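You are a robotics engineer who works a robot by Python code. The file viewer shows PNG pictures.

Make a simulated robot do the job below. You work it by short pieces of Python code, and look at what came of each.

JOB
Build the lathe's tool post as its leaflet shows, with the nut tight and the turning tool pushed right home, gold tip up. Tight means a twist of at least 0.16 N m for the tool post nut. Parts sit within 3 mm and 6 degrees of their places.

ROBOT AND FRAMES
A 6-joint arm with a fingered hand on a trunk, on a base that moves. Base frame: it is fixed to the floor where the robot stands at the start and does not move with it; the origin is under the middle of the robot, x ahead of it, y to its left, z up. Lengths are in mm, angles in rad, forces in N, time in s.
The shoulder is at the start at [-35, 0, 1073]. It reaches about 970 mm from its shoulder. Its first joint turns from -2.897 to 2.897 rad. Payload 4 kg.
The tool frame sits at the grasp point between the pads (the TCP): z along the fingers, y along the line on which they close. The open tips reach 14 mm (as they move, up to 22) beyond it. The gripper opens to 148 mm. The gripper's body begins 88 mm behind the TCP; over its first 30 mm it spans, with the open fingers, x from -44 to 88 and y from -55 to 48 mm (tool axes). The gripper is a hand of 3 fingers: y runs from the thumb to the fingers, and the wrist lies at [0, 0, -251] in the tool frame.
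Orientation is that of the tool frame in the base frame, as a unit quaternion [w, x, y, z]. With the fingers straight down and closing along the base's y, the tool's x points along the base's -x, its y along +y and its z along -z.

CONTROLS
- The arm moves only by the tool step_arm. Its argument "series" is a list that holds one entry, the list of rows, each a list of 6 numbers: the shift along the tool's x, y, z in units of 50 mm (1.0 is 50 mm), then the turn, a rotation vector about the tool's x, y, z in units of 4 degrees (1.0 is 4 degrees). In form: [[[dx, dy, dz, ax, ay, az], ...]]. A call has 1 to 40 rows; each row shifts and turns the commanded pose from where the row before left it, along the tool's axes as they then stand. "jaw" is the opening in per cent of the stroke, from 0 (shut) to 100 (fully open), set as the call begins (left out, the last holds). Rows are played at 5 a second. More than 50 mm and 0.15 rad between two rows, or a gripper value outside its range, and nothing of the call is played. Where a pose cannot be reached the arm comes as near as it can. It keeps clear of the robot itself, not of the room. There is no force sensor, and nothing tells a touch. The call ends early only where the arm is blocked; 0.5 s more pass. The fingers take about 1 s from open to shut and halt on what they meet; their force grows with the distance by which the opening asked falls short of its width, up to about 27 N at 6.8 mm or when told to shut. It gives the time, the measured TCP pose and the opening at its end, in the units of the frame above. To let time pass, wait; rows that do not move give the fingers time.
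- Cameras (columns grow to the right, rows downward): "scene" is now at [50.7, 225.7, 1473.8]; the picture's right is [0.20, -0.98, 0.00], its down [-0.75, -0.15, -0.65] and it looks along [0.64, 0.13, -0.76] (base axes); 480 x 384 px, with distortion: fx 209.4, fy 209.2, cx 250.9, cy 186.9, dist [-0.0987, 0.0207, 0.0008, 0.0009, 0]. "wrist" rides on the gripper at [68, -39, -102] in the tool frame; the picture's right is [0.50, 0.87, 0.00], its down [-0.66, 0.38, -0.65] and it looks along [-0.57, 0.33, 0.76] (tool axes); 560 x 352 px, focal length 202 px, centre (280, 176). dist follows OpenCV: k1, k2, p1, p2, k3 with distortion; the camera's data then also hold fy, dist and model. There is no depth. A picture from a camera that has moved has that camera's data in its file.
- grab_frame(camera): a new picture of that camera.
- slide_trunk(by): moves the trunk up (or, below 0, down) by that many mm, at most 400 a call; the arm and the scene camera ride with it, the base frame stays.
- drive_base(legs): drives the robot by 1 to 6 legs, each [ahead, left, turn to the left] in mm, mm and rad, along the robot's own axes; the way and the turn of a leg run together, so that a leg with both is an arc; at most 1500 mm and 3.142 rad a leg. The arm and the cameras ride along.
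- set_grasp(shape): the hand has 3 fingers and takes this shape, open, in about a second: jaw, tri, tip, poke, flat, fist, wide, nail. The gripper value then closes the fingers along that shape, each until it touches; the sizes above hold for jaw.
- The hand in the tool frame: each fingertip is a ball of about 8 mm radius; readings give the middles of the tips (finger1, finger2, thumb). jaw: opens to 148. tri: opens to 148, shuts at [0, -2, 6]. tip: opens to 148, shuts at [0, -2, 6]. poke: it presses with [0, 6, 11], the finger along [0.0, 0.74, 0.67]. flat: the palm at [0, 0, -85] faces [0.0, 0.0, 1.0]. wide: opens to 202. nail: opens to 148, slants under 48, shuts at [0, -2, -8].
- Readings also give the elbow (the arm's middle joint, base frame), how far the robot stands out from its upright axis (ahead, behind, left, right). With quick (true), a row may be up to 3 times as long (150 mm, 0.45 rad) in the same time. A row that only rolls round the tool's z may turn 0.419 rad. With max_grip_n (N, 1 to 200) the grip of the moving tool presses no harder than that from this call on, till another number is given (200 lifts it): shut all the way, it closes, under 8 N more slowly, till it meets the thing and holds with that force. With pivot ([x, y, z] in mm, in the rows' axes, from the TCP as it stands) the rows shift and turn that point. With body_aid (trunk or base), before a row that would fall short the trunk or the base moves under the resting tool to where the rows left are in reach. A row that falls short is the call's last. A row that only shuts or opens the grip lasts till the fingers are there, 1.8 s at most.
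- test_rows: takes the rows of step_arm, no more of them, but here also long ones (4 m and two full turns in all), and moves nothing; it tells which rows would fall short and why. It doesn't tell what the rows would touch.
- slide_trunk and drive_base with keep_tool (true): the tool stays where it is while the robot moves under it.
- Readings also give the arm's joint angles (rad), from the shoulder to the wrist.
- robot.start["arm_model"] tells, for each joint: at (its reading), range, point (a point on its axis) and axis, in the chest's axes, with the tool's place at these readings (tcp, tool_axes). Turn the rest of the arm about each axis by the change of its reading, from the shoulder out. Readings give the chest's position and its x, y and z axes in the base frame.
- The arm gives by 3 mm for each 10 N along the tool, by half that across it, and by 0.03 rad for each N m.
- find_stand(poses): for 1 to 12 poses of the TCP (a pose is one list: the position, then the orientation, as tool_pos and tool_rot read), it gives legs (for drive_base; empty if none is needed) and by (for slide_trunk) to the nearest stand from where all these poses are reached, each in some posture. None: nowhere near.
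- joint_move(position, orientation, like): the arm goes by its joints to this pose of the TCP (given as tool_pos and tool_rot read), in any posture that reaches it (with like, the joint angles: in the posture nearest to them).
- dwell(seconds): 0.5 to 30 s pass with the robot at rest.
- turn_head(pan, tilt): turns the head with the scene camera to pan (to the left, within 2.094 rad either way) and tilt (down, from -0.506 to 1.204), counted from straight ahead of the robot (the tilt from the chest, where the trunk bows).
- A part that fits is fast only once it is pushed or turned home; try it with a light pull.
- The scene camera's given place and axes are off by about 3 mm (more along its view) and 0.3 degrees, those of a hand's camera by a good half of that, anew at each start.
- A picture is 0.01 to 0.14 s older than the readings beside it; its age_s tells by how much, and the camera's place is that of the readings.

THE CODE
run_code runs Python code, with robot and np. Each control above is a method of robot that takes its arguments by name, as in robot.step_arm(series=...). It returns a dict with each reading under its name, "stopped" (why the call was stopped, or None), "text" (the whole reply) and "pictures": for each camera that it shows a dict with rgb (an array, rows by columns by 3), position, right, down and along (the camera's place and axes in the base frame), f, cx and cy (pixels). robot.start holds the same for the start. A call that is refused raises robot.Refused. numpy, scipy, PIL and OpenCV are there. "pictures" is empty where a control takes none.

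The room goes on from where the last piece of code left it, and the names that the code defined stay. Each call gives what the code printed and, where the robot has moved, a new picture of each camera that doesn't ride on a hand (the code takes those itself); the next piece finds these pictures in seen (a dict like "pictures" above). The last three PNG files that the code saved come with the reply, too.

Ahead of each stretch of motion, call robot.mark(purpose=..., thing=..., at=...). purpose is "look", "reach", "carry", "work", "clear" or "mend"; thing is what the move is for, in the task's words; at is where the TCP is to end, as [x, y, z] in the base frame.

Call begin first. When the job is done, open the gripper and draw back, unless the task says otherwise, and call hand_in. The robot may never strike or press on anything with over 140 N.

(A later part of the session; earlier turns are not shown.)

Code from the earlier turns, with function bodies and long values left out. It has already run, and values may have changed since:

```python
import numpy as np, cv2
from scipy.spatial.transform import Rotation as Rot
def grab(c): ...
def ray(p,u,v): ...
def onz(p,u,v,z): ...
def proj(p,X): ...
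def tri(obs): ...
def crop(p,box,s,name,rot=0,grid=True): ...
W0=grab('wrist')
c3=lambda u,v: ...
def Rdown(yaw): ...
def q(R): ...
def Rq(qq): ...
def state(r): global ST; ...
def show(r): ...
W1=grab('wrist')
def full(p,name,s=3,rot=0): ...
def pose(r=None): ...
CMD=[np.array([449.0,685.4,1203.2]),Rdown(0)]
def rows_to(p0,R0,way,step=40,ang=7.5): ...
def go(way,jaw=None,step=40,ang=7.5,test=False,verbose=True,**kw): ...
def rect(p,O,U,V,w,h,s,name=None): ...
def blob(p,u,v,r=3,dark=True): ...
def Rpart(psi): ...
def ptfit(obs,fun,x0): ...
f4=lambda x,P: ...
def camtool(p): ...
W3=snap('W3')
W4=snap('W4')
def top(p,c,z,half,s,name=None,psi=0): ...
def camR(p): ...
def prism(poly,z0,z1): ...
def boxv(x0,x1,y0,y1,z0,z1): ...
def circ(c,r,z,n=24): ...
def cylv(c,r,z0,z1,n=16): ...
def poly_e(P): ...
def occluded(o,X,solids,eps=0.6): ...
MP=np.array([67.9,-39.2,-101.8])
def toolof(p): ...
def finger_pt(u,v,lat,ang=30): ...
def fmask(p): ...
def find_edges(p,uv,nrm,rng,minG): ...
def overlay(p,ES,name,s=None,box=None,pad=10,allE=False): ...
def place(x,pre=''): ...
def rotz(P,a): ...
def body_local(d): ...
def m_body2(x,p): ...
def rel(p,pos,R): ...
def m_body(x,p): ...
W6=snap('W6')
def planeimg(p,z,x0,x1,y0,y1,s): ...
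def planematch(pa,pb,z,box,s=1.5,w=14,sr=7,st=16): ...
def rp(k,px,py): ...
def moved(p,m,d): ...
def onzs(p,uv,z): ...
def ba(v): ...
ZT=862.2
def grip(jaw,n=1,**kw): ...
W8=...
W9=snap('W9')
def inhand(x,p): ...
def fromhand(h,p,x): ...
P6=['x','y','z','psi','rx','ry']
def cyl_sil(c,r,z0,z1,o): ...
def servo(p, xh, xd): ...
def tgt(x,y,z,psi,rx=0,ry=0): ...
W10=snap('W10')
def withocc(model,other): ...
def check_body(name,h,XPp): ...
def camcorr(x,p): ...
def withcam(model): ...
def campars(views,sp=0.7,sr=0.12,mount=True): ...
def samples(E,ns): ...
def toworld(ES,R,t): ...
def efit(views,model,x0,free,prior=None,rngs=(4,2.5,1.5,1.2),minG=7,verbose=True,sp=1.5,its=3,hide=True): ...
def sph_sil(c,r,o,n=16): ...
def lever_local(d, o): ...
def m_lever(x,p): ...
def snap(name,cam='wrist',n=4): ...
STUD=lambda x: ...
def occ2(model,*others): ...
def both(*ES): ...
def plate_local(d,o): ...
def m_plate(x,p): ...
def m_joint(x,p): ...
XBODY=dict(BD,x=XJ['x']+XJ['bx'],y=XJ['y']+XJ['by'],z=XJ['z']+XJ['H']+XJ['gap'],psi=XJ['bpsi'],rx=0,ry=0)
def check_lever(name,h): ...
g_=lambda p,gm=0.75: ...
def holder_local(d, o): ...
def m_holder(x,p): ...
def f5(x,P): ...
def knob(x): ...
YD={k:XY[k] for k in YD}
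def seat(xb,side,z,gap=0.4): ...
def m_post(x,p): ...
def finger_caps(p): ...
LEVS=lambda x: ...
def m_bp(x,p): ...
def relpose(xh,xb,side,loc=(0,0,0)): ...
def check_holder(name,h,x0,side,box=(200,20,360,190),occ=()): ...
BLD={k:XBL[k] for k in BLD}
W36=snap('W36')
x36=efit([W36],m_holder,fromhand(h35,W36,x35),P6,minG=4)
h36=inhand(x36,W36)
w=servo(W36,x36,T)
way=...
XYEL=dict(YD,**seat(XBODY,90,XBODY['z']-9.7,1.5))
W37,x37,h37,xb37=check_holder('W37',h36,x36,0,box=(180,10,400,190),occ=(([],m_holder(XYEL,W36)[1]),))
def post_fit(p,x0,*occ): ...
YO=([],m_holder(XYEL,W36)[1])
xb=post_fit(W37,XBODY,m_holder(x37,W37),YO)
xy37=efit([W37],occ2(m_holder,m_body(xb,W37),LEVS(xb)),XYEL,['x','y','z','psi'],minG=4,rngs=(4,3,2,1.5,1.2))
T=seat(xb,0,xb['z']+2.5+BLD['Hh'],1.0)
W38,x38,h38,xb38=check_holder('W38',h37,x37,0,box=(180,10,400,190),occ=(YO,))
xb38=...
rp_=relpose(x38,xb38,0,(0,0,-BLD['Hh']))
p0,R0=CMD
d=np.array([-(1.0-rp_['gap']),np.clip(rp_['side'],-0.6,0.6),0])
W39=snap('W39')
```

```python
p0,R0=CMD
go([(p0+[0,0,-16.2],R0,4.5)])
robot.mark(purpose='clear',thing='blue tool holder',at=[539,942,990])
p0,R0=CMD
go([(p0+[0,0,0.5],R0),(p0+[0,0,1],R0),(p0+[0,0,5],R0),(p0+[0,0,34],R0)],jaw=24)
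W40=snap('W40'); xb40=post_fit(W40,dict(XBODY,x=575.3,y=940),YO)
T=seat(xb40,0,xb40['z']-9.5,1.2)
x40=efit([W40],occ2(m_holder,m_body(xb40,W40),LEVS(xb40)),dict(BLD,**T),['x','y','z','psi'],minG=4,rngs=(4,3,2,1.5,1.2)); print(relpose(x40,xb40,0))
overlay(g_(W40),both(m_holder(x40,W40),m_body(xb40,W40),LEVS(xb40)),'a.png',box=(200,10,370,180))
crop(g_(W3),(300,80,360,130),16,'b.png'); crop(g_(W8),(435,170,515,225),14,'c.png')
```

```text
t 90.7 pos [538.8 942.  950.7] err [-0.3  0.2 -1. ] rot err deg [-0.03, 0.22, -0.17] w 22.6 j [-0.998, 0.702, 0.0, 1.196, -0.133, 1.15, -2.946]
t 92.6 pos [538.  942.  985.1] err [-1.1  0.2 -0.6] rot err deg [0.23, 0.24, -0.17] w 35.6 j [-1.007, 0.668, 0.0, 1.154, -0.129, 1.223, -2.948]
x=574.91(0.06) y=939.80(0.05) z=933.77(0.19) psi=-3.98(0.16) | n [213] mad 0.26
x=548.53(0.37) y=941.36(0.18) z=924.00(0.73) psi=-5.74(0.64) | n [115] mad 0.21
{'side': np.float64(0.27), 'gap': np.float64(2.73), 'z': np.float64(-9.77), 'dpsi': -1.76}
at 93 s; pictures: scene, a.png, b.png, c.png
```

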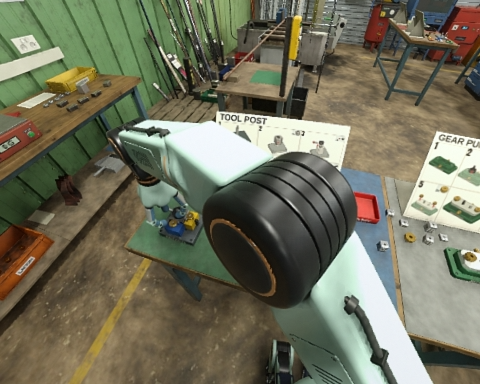

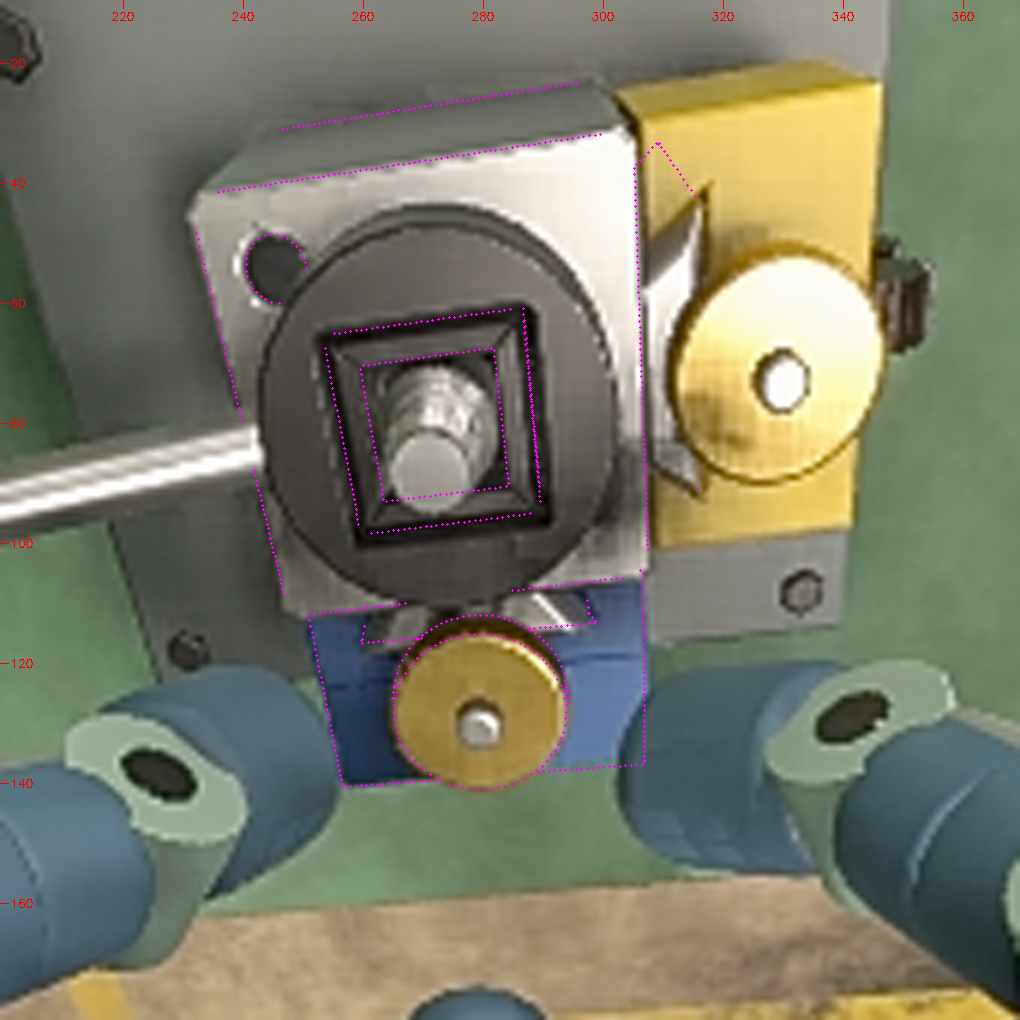

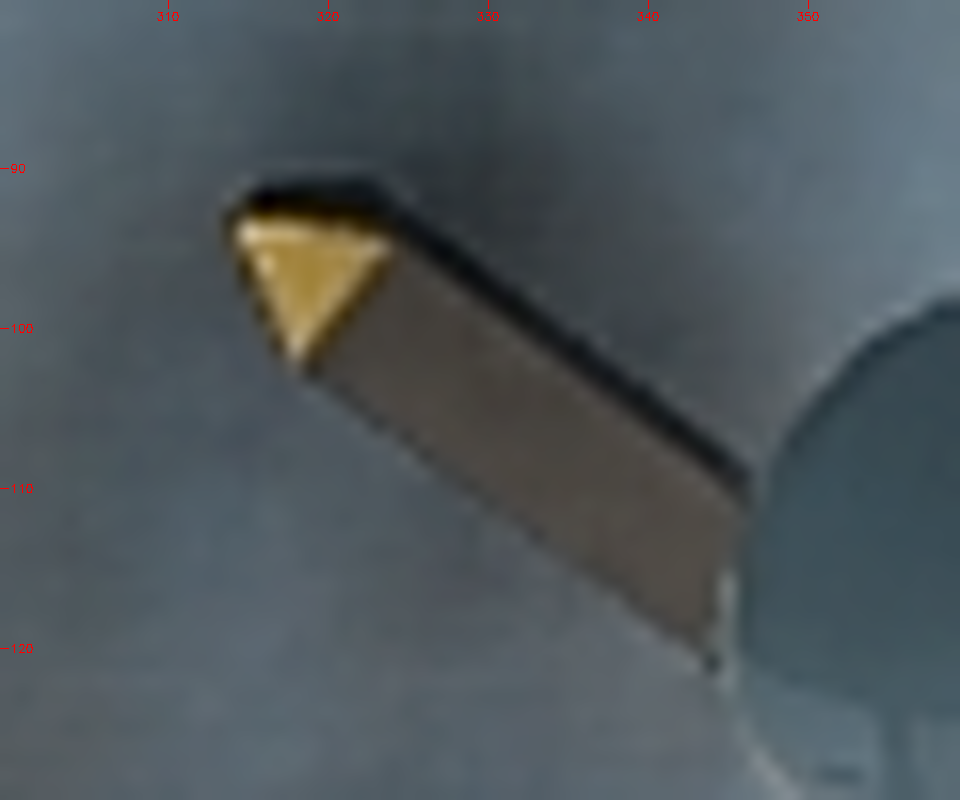

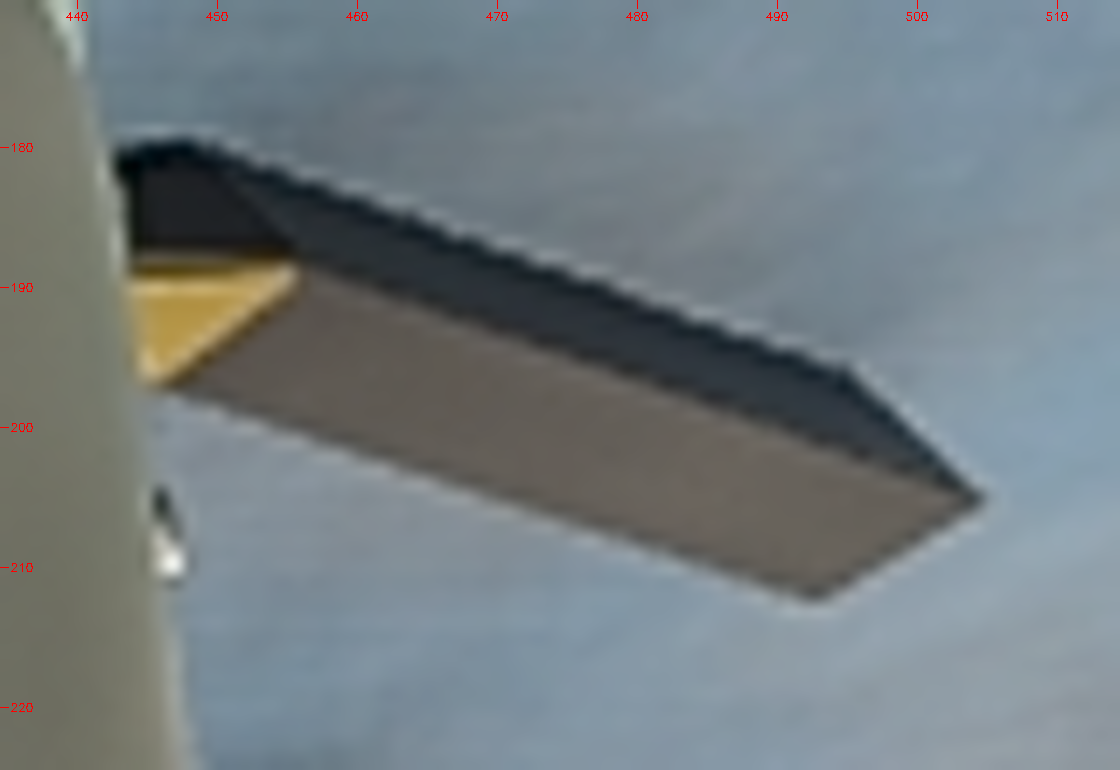

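```python
def tool_local(d,o):
    # origin: middle of the tail's end face; the tip lies at x=-Lt
    w,h,Ls,Lt,gi=d['w'],d['h'],d['Ls'],d['Lt'],d['gi']
    P=[(0,w),(0,-w),(-Ls,-w),(-Lt,0),(-Ls,w),(0,w)]
    E=poly_e([(a,b,-h) for a,b in P])+poly_e([(-Ls,w,h),(0,w,h),(0,-w,h),(-Ls,-w,h)])+[(np.array([a,b,-h]),np.array([a,b,h])) for a,b in (P[0],P[1],P[3])]
    G=[(-Ls-d['g0'],w-d['gw']),(-Ls-d['g0'],-w+d['gw']),(-Lt+d['g1'],0)]
    E+=poly_e([(a,b,h+gi) for a,b in G+G[:1]])
    return E,[prism(P[:5],-h,h),prism(G,h,h+gi)]
def m_tool(x,p):
    R,t=place(x); return toworld(tool_local(x,None),R,t)
cs=[onz(W8,u,v,ZT+12) for u,v in [(504.7,205),(493,212.6),(455.8,188),(445.8,197.3)]]; print(np.array(cs))
tail=(cs[0]+cs[1])/2; d=tail-(cs[2]+cs[3])/2; print(np.linalg.norm(d),np.degrees(np.arctan2(d[1],d[0])),np.linalg.norm(cs[0]-cs[1]),onz(W3,314,93.5,ZT+13))
TD=dict(w=6,h=6,Ls=np.linalg.norm(d),Lt=np.linalg.norm(d)+10,gi=1.5,g0=0.2,g1=0.3,gw=0.3)
XT=dict(TD,x=tail[0],y=tail[1],z=ZT+6,psi=np.degrees(np.arctan2(d[1],d[0]))+90)
vs=[W3,W8,W6,W4,W0,W1,W9,W10]; pr=campars(vs,mount=False)
XT=efit(vs,withcam(m_tool),XT,['x','y','z','psi','w','h','Ls','Lt','gi']+list(pr),prior=pr,rngs=(3,2.5,2,1.5,1.2),minG=4)
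overlay(g_(W8),withcam(m_tool)(XT,W8),'a.png');overlay(g_(W3),withcam(m_tool)(XT,W3),'b.png');overlay(g_(W9),withcam(m_tool)(XT,W9),'c.png')
```

```text
[[665.4 427.7 874.2]
 [674.6 420.6 874.2]
 [623.4 381.8 874.2]
 [633.4 375.2 874.2]]
61.736287273062565 47.66329294474851 11.644177292202025 [620.1 370.3 875.2]
x=672.01(0.72) y=425.88(0.63) z=867.05(0.62) psi=137.82(0.20) w=5.90(0.06) h=5.77(0.09) Ls=63.28(0.99) Lt=72.68(0.72) gi=-1.63(0.50) | n [72, 96, 57, 29, 28, 71, 85, 96] mad 0.09
at 93 s; pictures: a.png, b.png, c.png
```

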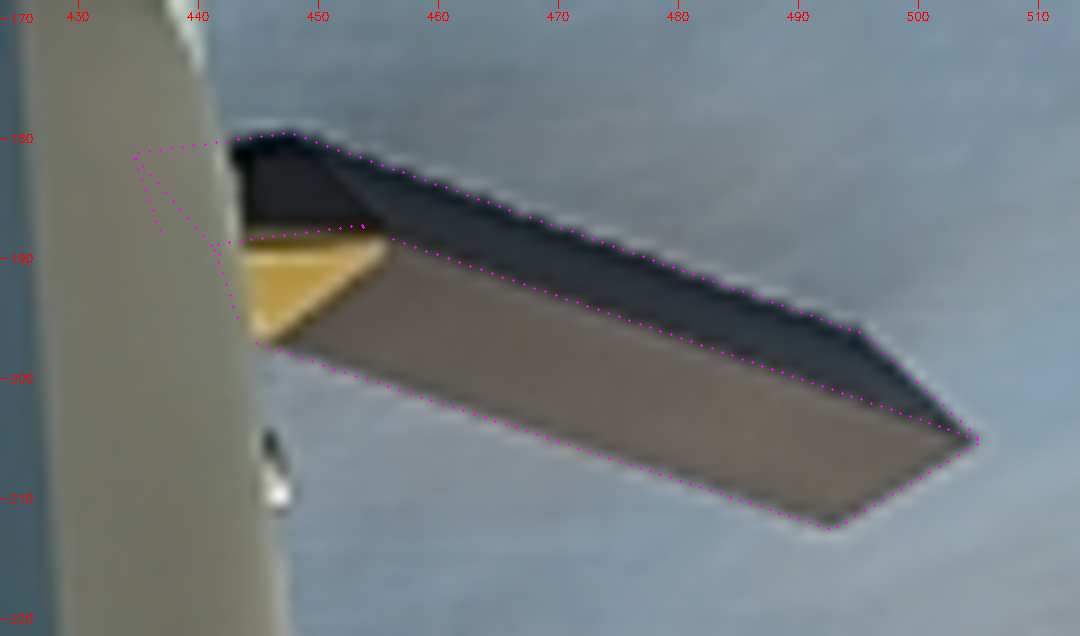

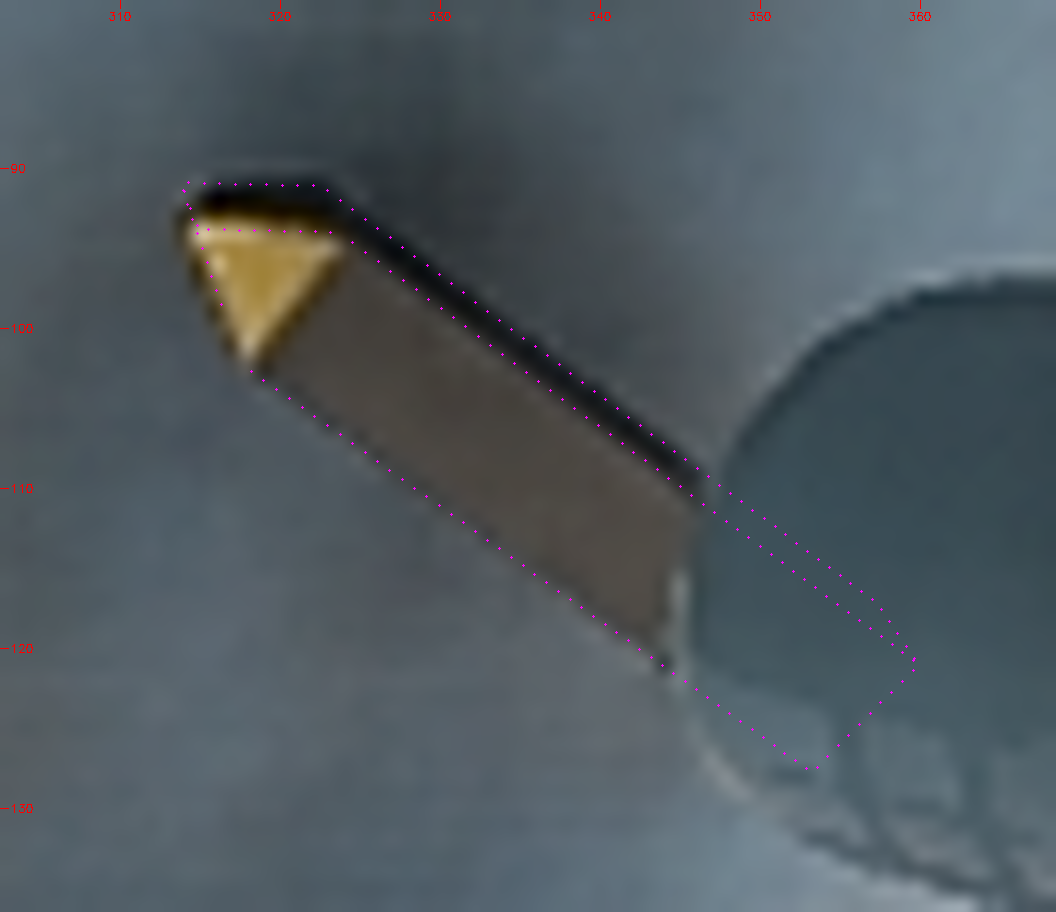

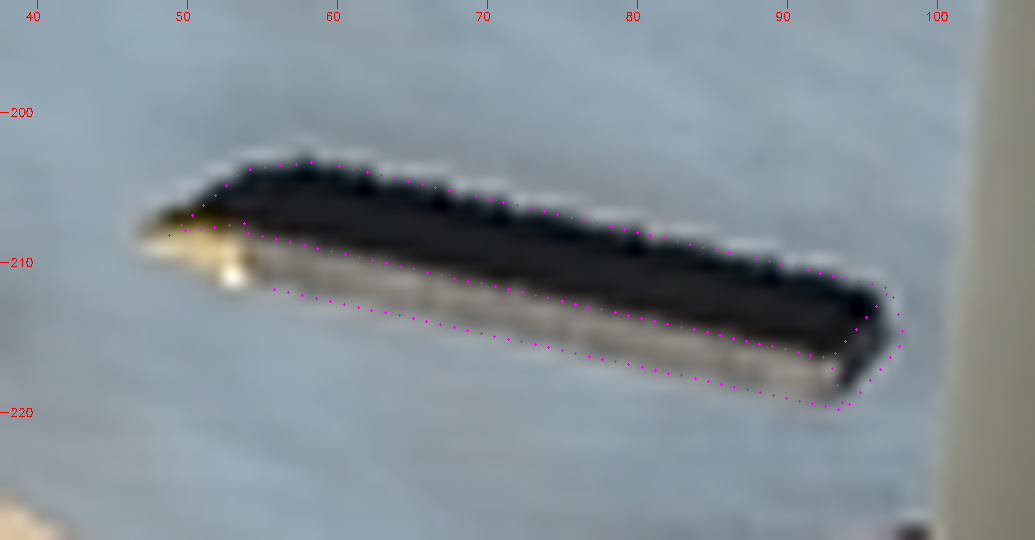

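```python
TD={k:XT[k] for k in TD}; TD.update(gi=1.8,Ls=62.6); XT.update(TD)
e1=np.array([0.866,0.5,0]); PP=-6.75*e1+np.array([0,0,5.5])
def Rpin(psi,th=30):
    az=psi-90; ax=np.array([-np.sin(np.radians(az)),np.cos(np.radians(az)),0])
    return Rot.from_rotvec(-np.radians(th)*ax)*Rdown(az-150)
def pinpose(x,s,hgt,th=30):
    R,t=place(x); P=R@np.array([-x['Lt']+s,0,0])+t+[0,0,hgt]; Rr=Rpin(x['psi'],th); return P-Rr.apply(PP),Rr
g,Rg=pinpose(XT,20,10.2-5.8); print(g,Rg.apply([0,0,1]),Rg.apply(e1),g+Rg.apply([0,0,-251]),g+Rg.apply(MP))
p0,R0=CMD; ya=138.2; yb=XT['psi']-240
def tilt(f): az=XT['psi']-90; return Rot.from_rotvec(-np.radians(30*f)*np.array([-np.sin(np.radians(az)),np.cos(np.radians(az)),0]))
pg=g+[0,0,50]
way=[(p0+[0,-12,12],R0,25),([570,740,1003],Rdown(ya+(yb-ya)*0.36)),([600,540,985],tilt(0.35)*Rdown(ya+(yb-ya)*0.72)),(pg+[2,0,0],Rg)]
go(way+[(g,Rg)],ang=8.4,test=True)
XBLU=dict(BLD,**seat(XBODY,0,XBODY['z']-9.6,1.8))
Rh,th_=place(XBLU); mouth=Rh@np.array([-23.5,-19.5,-16])+th_; print(mouth)
xt=dict(TD,x=mouth[0],y=mouth[1]+6,z=mouth[2],psi=-4.1); gi_,Ri_=pinpose(xt,20,4.4); print(gi_,gi_+Ri_.apply([0,0,-251]))
print(robot.find_stand(poses=[list(map(float,gi_+[0,10,0]))+q(Ri_),list(map(float,gi_+[0,10,60]))+q(Ri_),[666,201,880]+q(Rdown(30)),[574,939,970]+q(Rdown(0))])['text'])
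```

```text
[638.7 389.1 879.6] [ 0.3  0.4 -0.9] [0.6 0.6 0.5] [ 554.5  296.1 1097. ] [577.  422.2 987.4]
34 every row is in reach
fingertips at the last pose, as now bent (base frame): [[654.0, 407.0, 887.0], [648.0, 367.0, 868.0], [616.0, 397.0, 868.0]]
[531.5 965.7 908.2]
[ 535.  1021.2  920.8] [ 544.  1146.4 1138.1]
legs: [[75.0, 150.0, 0.0]]
by: 0.0
at 93 s; pictures: scene
```

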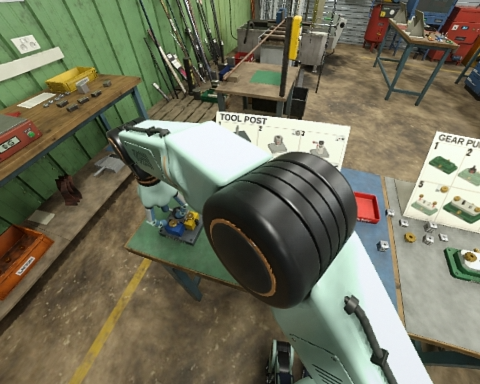

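```python
robot.mark(purpose='reach',thing='turning tool',at=[float(v) for v in g])
go(way,ang=8.4,jaw=22)
W41=snap('W41'); S41=snap('S41','scene')
xt=efit([W41],m_tool,XT,['x','y','z','psi'],prior={'z':(867.6,0.8)},rngs=(6,4,2.5,1.5,1.2),minG=4)
overlay(g_(W41),m_tool(xt,W41),'a.png'); full(W41,'b.png')
```

```text
t 99.4 pos [639.3 387.9 928.7] err [-1.4 -1.2 -0.9] rot err deg [0.08, -0.14, 0.06] w 32.2 j [0.356, 0.197, 0.0, 2.189, 1.028, 0.648, -0.995]
x=673.08(0.46) y=424.76(0.17) z=867.80(0.77) psi=137.53(0.35) | n [105] mad 0.22
at 99 s; pictures: scene, a.png, b.png
```

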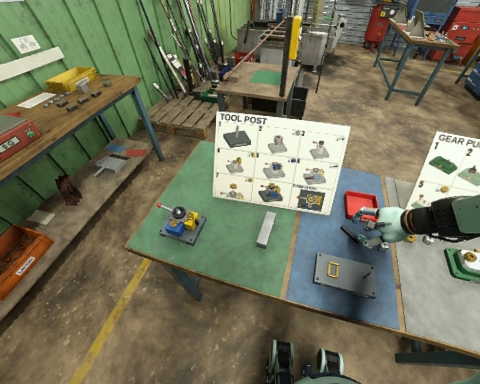

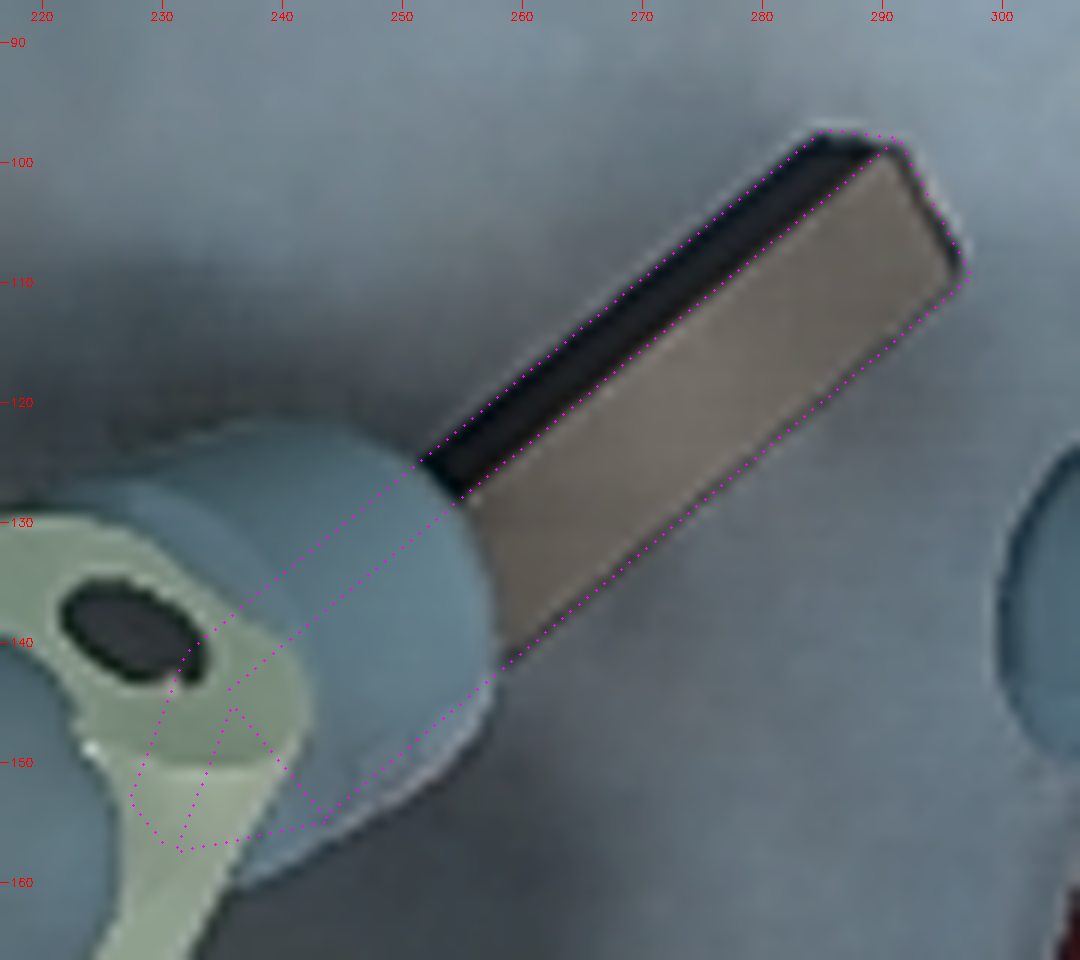

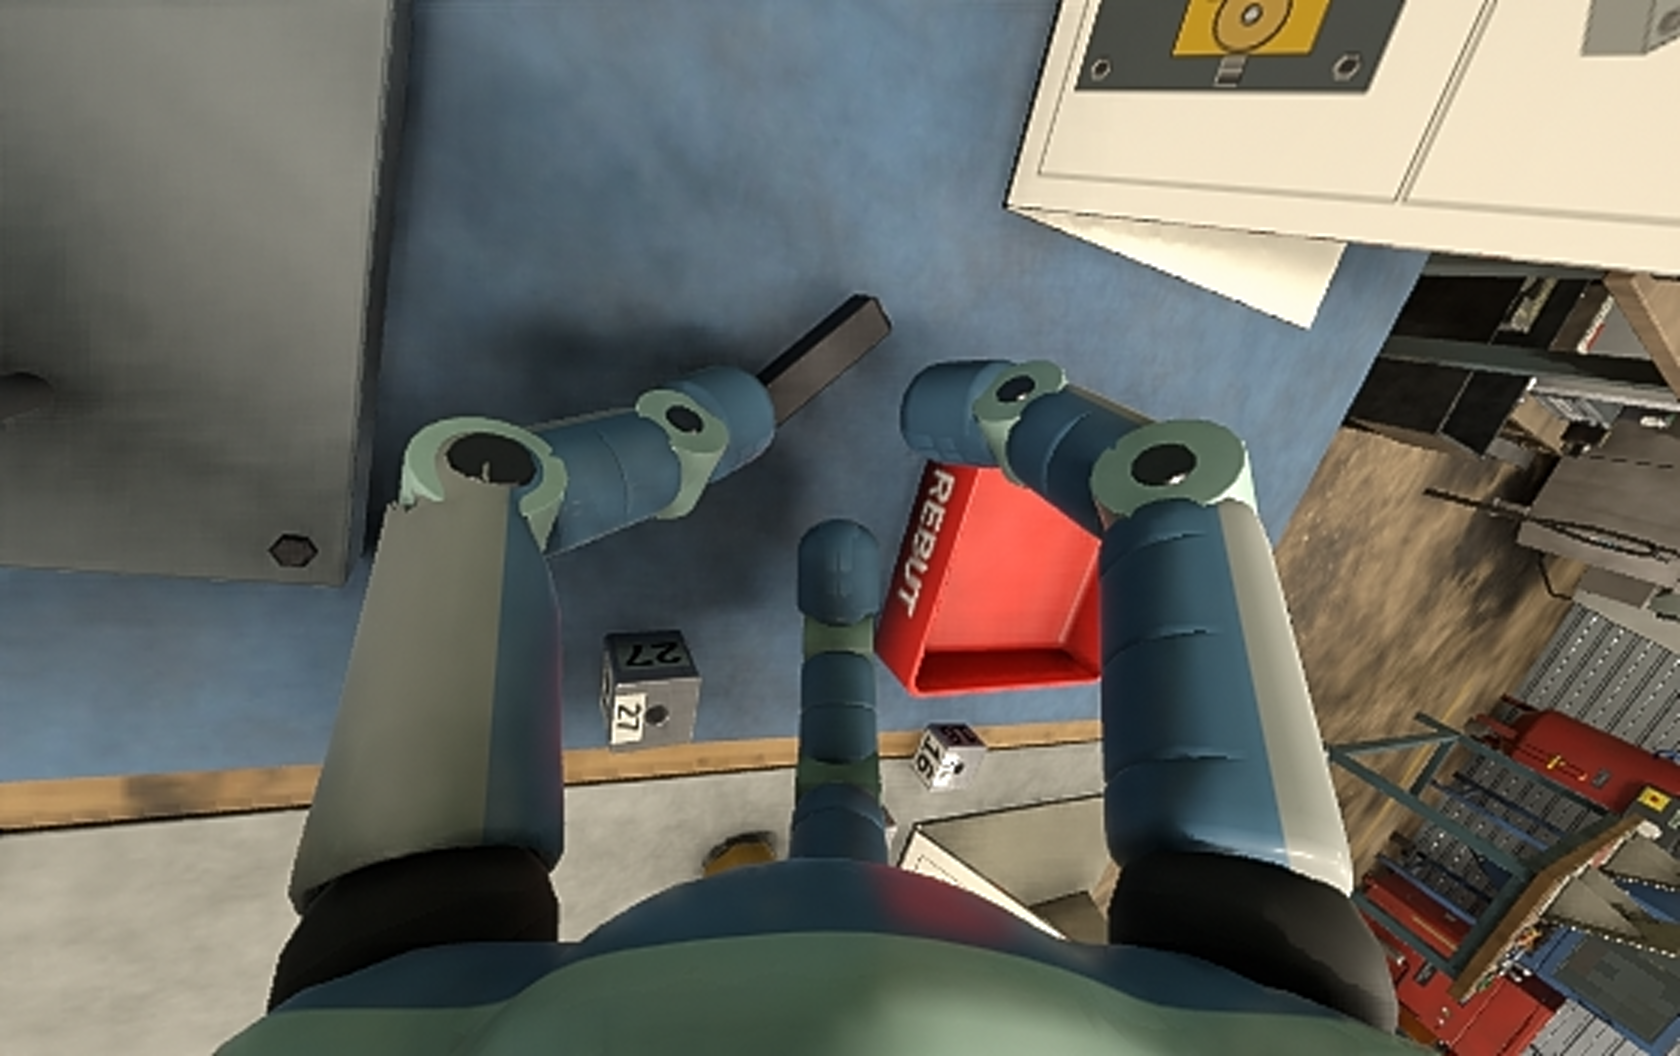

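```python
g,Rg=pinpose(xt,20,10.4-5.8)
go([(*rel(W41,g+[0,0,12],Rg),13)],jaw=16)
W42=snap('W42')
x42=efit([W42],m_tool,xt,['x','y','z','psi'],prior={'z':(867.6,0.8)},rngs=(6,4,2.5,1.5,1.2),minG=4)
def tips_in(x,p):
    R,t=place(x); tp,tR=toolof(p); return ((tR.apply(p['tips'])+tp-t)@R).round(1).tolist()
print(tips_in(x42,W42))
overlay(g_(W42),m_tool(x42,W42),'a.png',box=(220,80,360,200))
```

```text
t 100.4 pos [638.  391.5 892.7] err [-2.2 -0.3 -0.2] rot err deg [0.21, 0.22, -0.09] w 23.5 j [0.339, 0.276, 0.0, 2.21, 1.145, 0.588, -1.121]
x=671.97(0.19) y=426.96(0.11) z=869.12(0.36) psi=136.94(0.18) | n [155] mad 0.30
[[-27.9, 0.2, 26.9], [-53.5, -17.6, 13.0], [-53.6, 17.1, 12.7]]
at 100 s; pictures: scene, a.png
```

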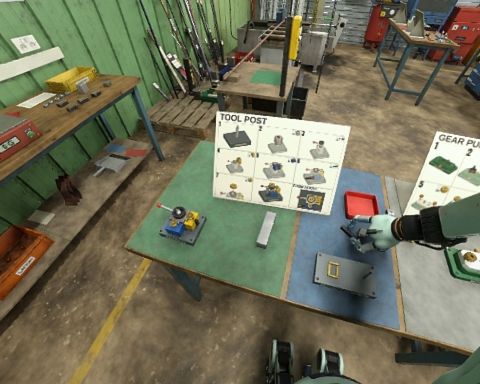

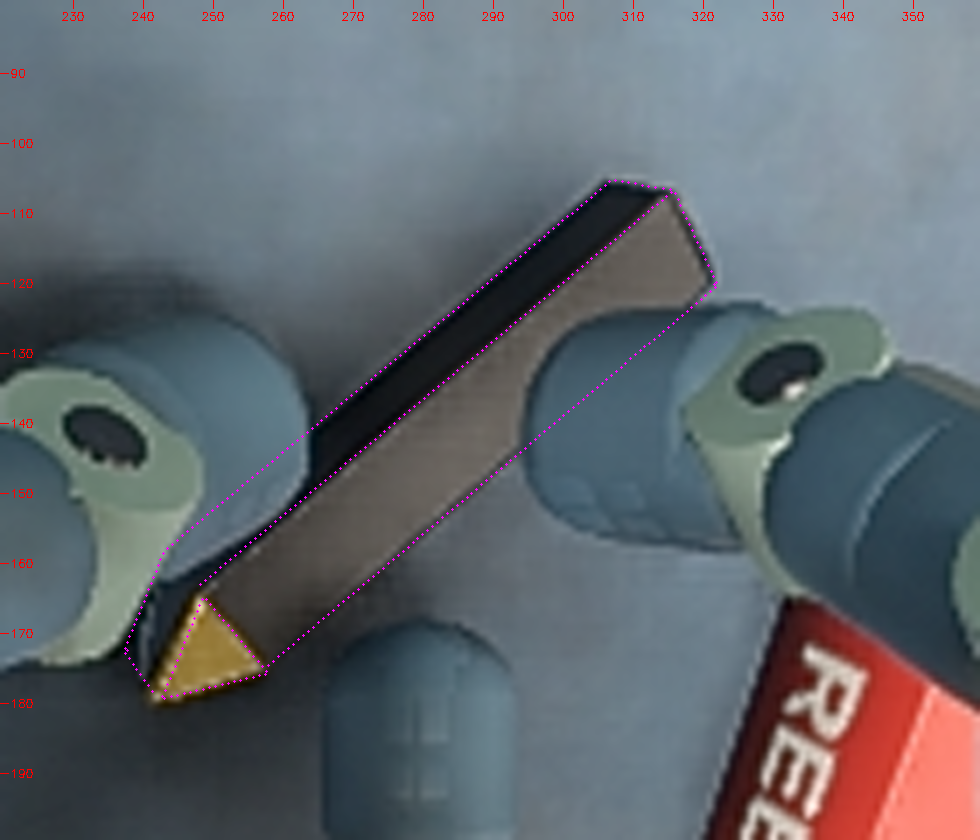

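```python
def tool_local(d,o):
    w,h,Ls,Lt,gi=d['w'],d['h'],d['Ls'],d['Lt'],d['gi']
    P=[(0,w),(0,-w),(-Ls,-w),(-d['Ln'],0),(-Ls,w),(0,w)]
    E=poly_e([(a,b,-h) for a,b in P])+poly_e([(-Ls+1,w,h),(0,w,h),(0,-w,h),(-Ls+1,-w,h)])+[(np.array([a,b,-h]),np.array([a,b,h])) for a,b in (P[0],P[1])]
    G=[(-d['Lg'],d['gw']),(-d['Lg'],-d['gw']),(-Lt,0)]
    E+=poly_e([(a,b,h+gi) for a,b in G+G[:1]])
    return E,[prism(P[:5],-h,h),prism(G,h,h+gi)]
TD=dict(w=5.9,h=5.8,Ls=62.6,Lt=73.3,Ln=71,gi=1.5,Lg=62.8,gw=5.6)
vs=[W3,W8,W6,W4,W9,W41,W42]; pr=campars(vs,mount=True)
XT=efit(vs,withcam(m_tool),dict(TD,x=672.3,y=425.6,z=867.6,psi=137.4,W42dy=-1,W42dz=-1),['x','y','z','psi']+list(TD)+list(pr),prior=dict(pr,gi=(1.5,0.5)),rngs=(2.5,2,1.5,1.2,1.2),minG=4)
TD={k:XT[k] for k in TD}
x42=efit([W42],m_tool,dict(x42,**TD),['x','y','z','psi'],rngs=(2,1.5,1.2),minG=4); print(tips_in(x42,W42))
overlay(g_(W42),m_tool(x42,W42),'b.png',box=(220,80,360,200))
ti=np.array(tips_in(x42,W42)); dy=-(ti[1,1]+ti[2,1])/2; dz=2.6-(ti[1,2]+ti[2,2])/2; print(dy,dz)
R,t=place(x42); p0,R0=CMD
go([(p0+R@np.array([0,np.clip(dy,-1,1)*0.7,np.clip(dz,-12,-9.5)]),R0,4)])
W43=snap('W43'); x43=efit([W43],m_tool,x42,['x','y','z','psi'],rngs=(4,2.5,1.5,1.2),minG=4); print(tips_in(x43,W43),toolof(W43)[0]-CMD[0])
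overlay(g_(W43),m_tool(x43,W43),'a.png',box=(220,80,360,200))
```

```text
x=672.59(0.93) y=424.81(0.84) z=867.94(1.50) psi=137.50(0.17) w=5.74(0.06) h=6.05(0.09) Ls=64.15(0.99) Lt=74.96(0.71) Ln=71.14(0.85) gi=0.57(0.24) Lg=63.56(0.52) gw=5.75(0.22) mdx=-0.78(0.83) mdy=0.32(0.81) mdz=-0.51(1.19) max=0.02(0.09) may=-0.08(0.09) maz=-0.02(0.08) | n [79, 96, 57, 26, 88, 106, 160] mad 0.09
x=672.80(0.19) y=427.26(0.10) z=867.67(0.35) psi=137.29(0.13) | n [162] mad 0.08
[[-28.7, 0.7, 28.4], [-54.4, -16.9, 14.4], [-54.3, 17.9, 14.1]]
-0.5 -11.65
t 101.2 pos [639.  391.7 882.4] err [-1.5  0.1  1.1] rot err deg [0.29, 0.29, -0.06] w 23.7 j [0.337, 0.302, 0.0, 2.211, 1.182, 0.578, -1.159]
x=671.99(0.18) y=426.55(0.10) z=866.94(0.32) psi=137.39(0.12) | n [165] mad 0.08
[[-28.7, 1.6, 19.0], [-54.4, -16.0, 5.0], [-54.2, 17.3, 5.1]] [-2.3 -0.   0.6]
at 101 s; pictures: scene, b.png, a.png
```

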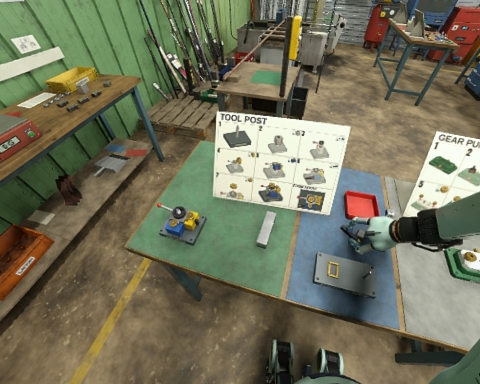

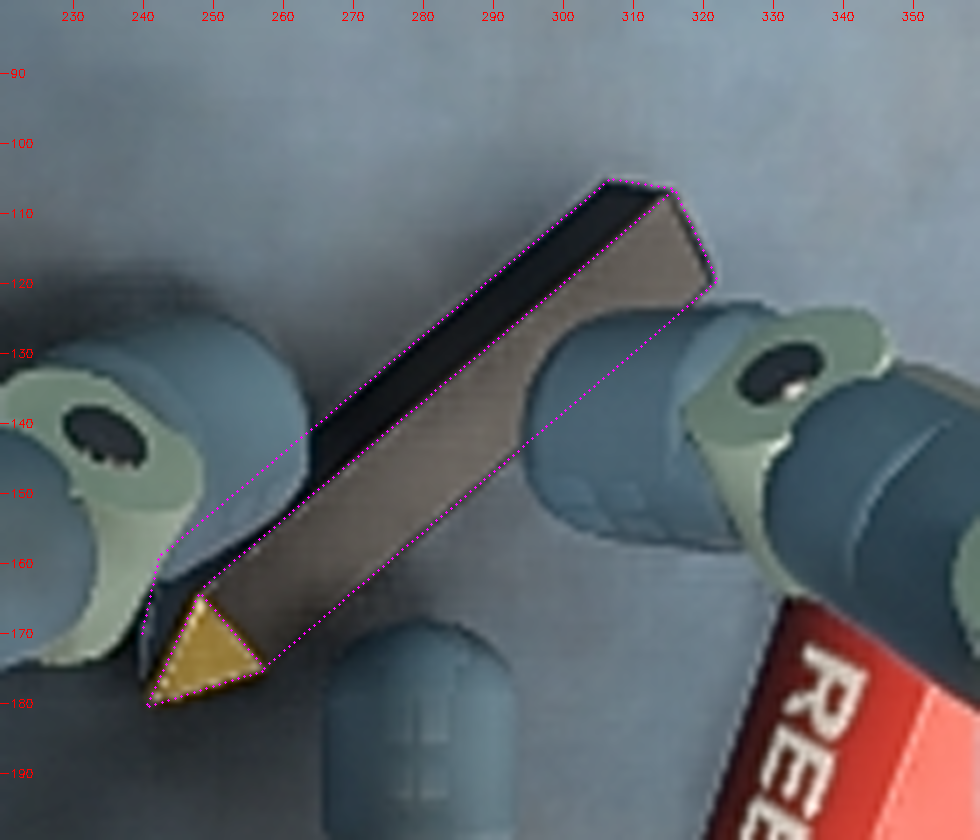

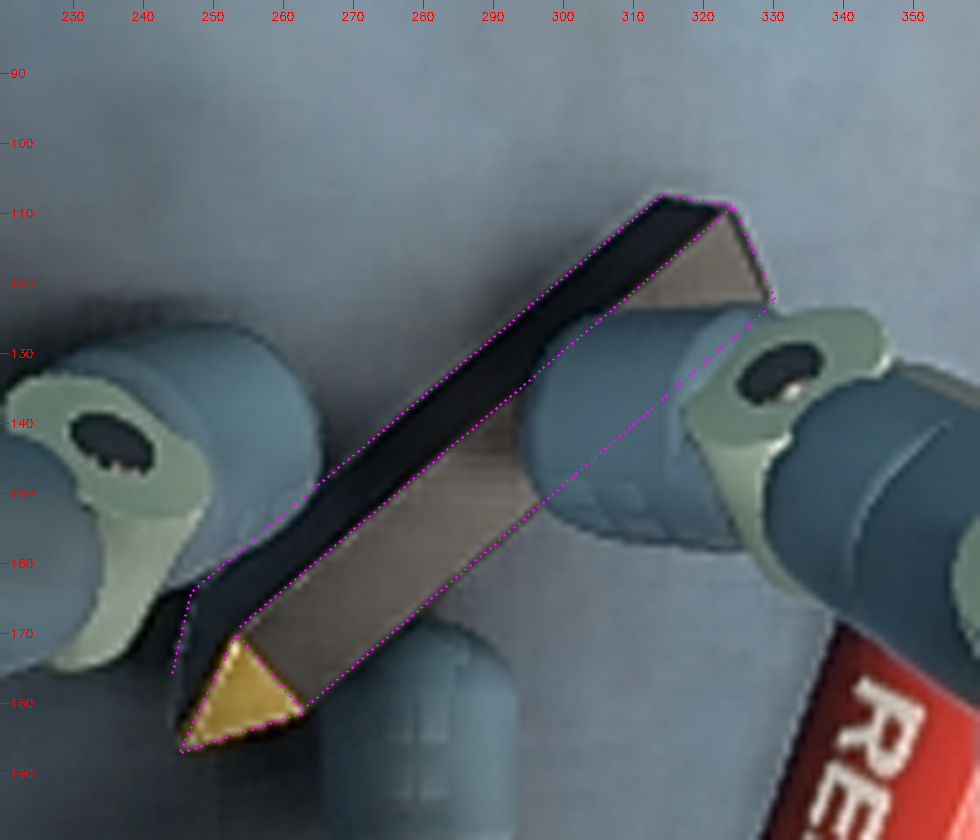

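```python
grip(2,max_grip_n=22)
W44=snap('W44'); x44=efit([W44],m_tool,dict(x43,rx=0,ry=0),P6,rngs=(4,2.5,1.5,1.2),minG=4); h44=inhand(x44,W44); print(tips_in(x44,W44))
overlay(g_(W44),m_tool(x44,W44),'b.png',box=(220,80,360,200))
robot.mark(purpose='carry',thing='turning tool',at=[535,1021,921])
p0,R0=CMD
go([(p0+[0,0,15],R0,5)])
W45=snap('W45'); x45=efit([W45],m_tool,fromhand(h44,W45,x44),P6,rngs=(6,4,2.5,1.5,1.2),minG=4); h45=inhand(x45,W45); print(tips_in(x45,W45),ST['fingertips'])
overlay(g_(W45),m_tool(x45,W45),'a.png',box=(220,80,360,200))
```

```text
t 101.9 None w 10.8 tips [[11.9, 6.6, 6.8], [-12.8, 7.6, 5.5], [-0.2, -14.6, 6.2]] radii [13.6, 14.9, 14.6] pos [638.4, 392.0, 882.5]
x=671.94(0.19) y=426.40(0.14) z=868.14(0.30) psi=136.63(0.71) rx=-0.14(1.00) ry=0.46(0.85) | n [133] mad 0.08
[[-33.7, -0.1, 15.5], [-52.2, -13.6, 6.1], [-52.4, 12.0, 5.4]]
t 103.0 pos [638.1 391.2 896.3] err [-2.4 -0.4  0. ] rot err deg [0.11, 0.3, 0.0] w 10.8 j [0.339, 0.271, 0.0, 2.208, 1.134, 0.59, -1.107]
x=675.14(3.00) y=422.77(2.14) z=864.23(6.62) psi=145.08(5.26) rx=33.60(4.01) ry=19.43(5.42) | n [13] mad 0.24
[[-35.6, 31.9, 29.5], [-41.9, 22.2, 31.3], [-42.2, 35.5, 20.2]] [[3.0, 0.3, 0.7], [-7.5, 4.8, 3.5], [0.0, -10.8, 4.2]]
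at 103 s; pictures: scene, b.png, a.png
```

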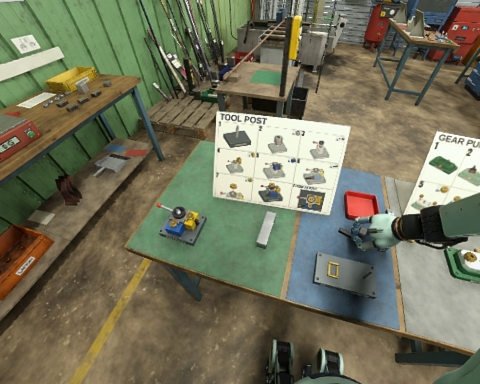

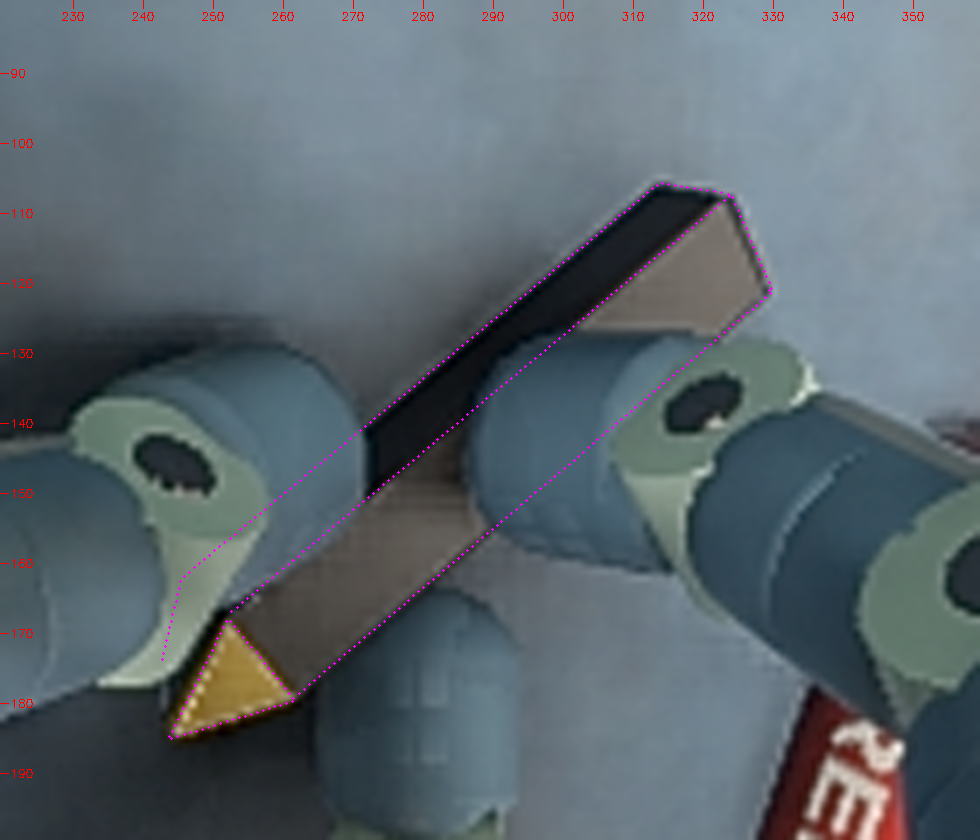

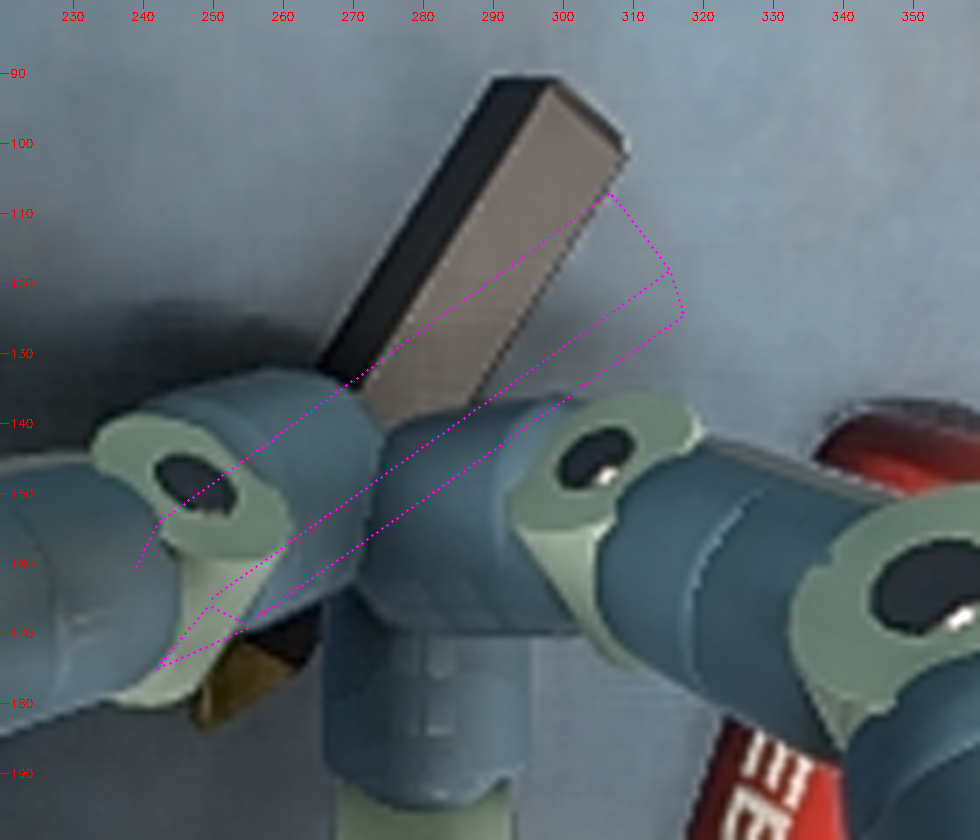

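```python
W45=snap('W45'); S45=snap('S45','scene'); print(ST['fingertips'])
h=TD['h'];w_=TD['w']
def f6(x,P): return x[:3]+(Rot.from_rotvec(np.radians([x[4],x[5],0]))*Rpart(x[3])).apply(P)
obs=[(W45,[0,w_,h],(298.7,90.7)),(W45,[0,-w_,h],(309.6,101.4)),(W45,[0,w_,-h],(290,90.5)),(W45,[-TD['Lt'],0,h+0.6],(248.7,183.8))]
v,r=ptfit(obs,f4,[660,430,868,155]);print(v,r)
x45=efit([W45],m_tool,dict(TD,x=v[0],y=v[1],z=v[2],psi=v[3]),['x','y','z','psi'],minG=4)
x45b=efit([W45],m_tool,dict(x45,rx=0,ry=0),P6,minG=4,rngs=(2,1.5,1.2))
print(tips_in(x45,W45))
overlay(g_(W45),m_tool(x45,W45),'a.png',box=(220,80,360,200)); crop(S45,(325,205,395,265),14,'b.png')
```

```text
[[3.0, 0.3, 0.7], [-7.5, 4.8, 3.5], [0.0, -10.8, 4.2]]
[659.1 434.7 865.3 156.7] [[-0.   0.3]
 [-0.4 -0.3]
 [ 0.5 -0.1]
 [-0.1  0.1]]
x=657.50(0.28) y=434.84(0.11) z=868.46(0.52) psi=156.72(0.22) | n [117] mad 0.08
x=657.74(0.45) y=434.79(0.15) z=867.94(0.91) psi=156.32(1.00) rx=-1.14(1.80) ry=0.05(0.95) | n [120] mad 0.08
[[-45.4, 0.1, 27.5], [-52.7, -6.9, 21.6], [-47.7, 9.6, 20.5]]
at 103 s; pictures: a.png, b.png
```

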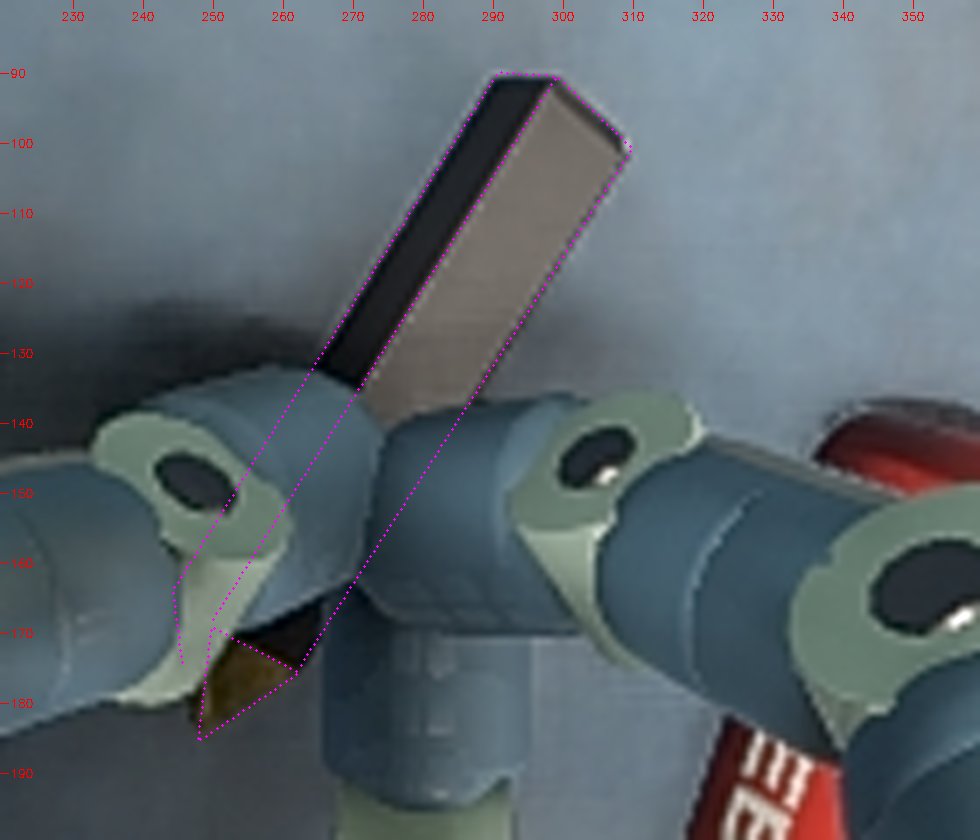

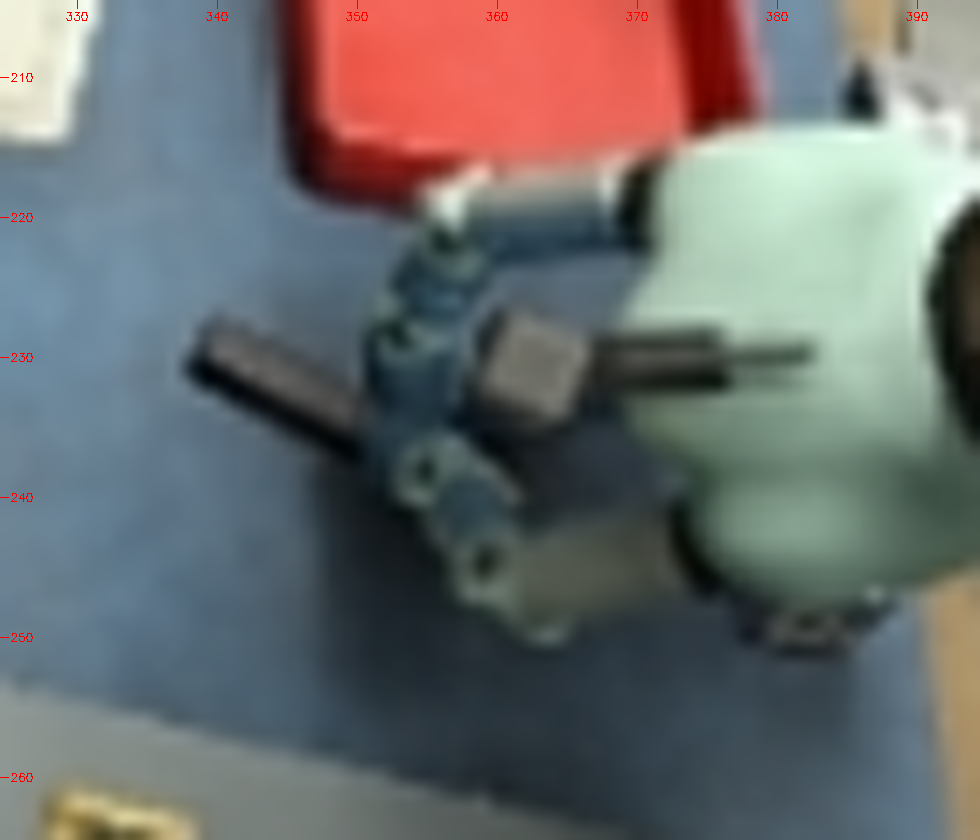

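```python
def stdpose(x,cx,cy,hgt,dyaw=0):
    R,t=place(dict(x,rx=0,ry=0)); return R@np.array([cx,cy,hgt+6])+t,Rdown(x['psi']-90+dyaw)
x45=dict(x45,z=868.0)
g,Rg=stdpose(x45,-55,5.4,4.5); print(g)
p0,R0=CMD
pg,Rpg=rel(W45,g+[0,0,22],Rg)
az=XT['psi']-90
def tl(a): return Rot.from_rotvec(-np.radians(a)*np.array([-np.sin(np.radians(az)),np.cos(np.radians(az)),0]))
way=[(p0+[0,0,14],tl(20)*Rdown(-75)),(pg+[0,0,10],tl(4)*Rdown(-10)),(pg,Rpg)]
go(way+[rel(W45,g,Rg)],ang=8.4,test=True)
```

```text
[630.8 386.5 878.5]
23 every row is in reach
fingertips at the last pose, as now bent (base frame): [[629.0, 385.0, 877.0], [630.0, 397.0, 874.0], [641.0, 384.0, 874.0]]
at 103 s; pictures: scene
```

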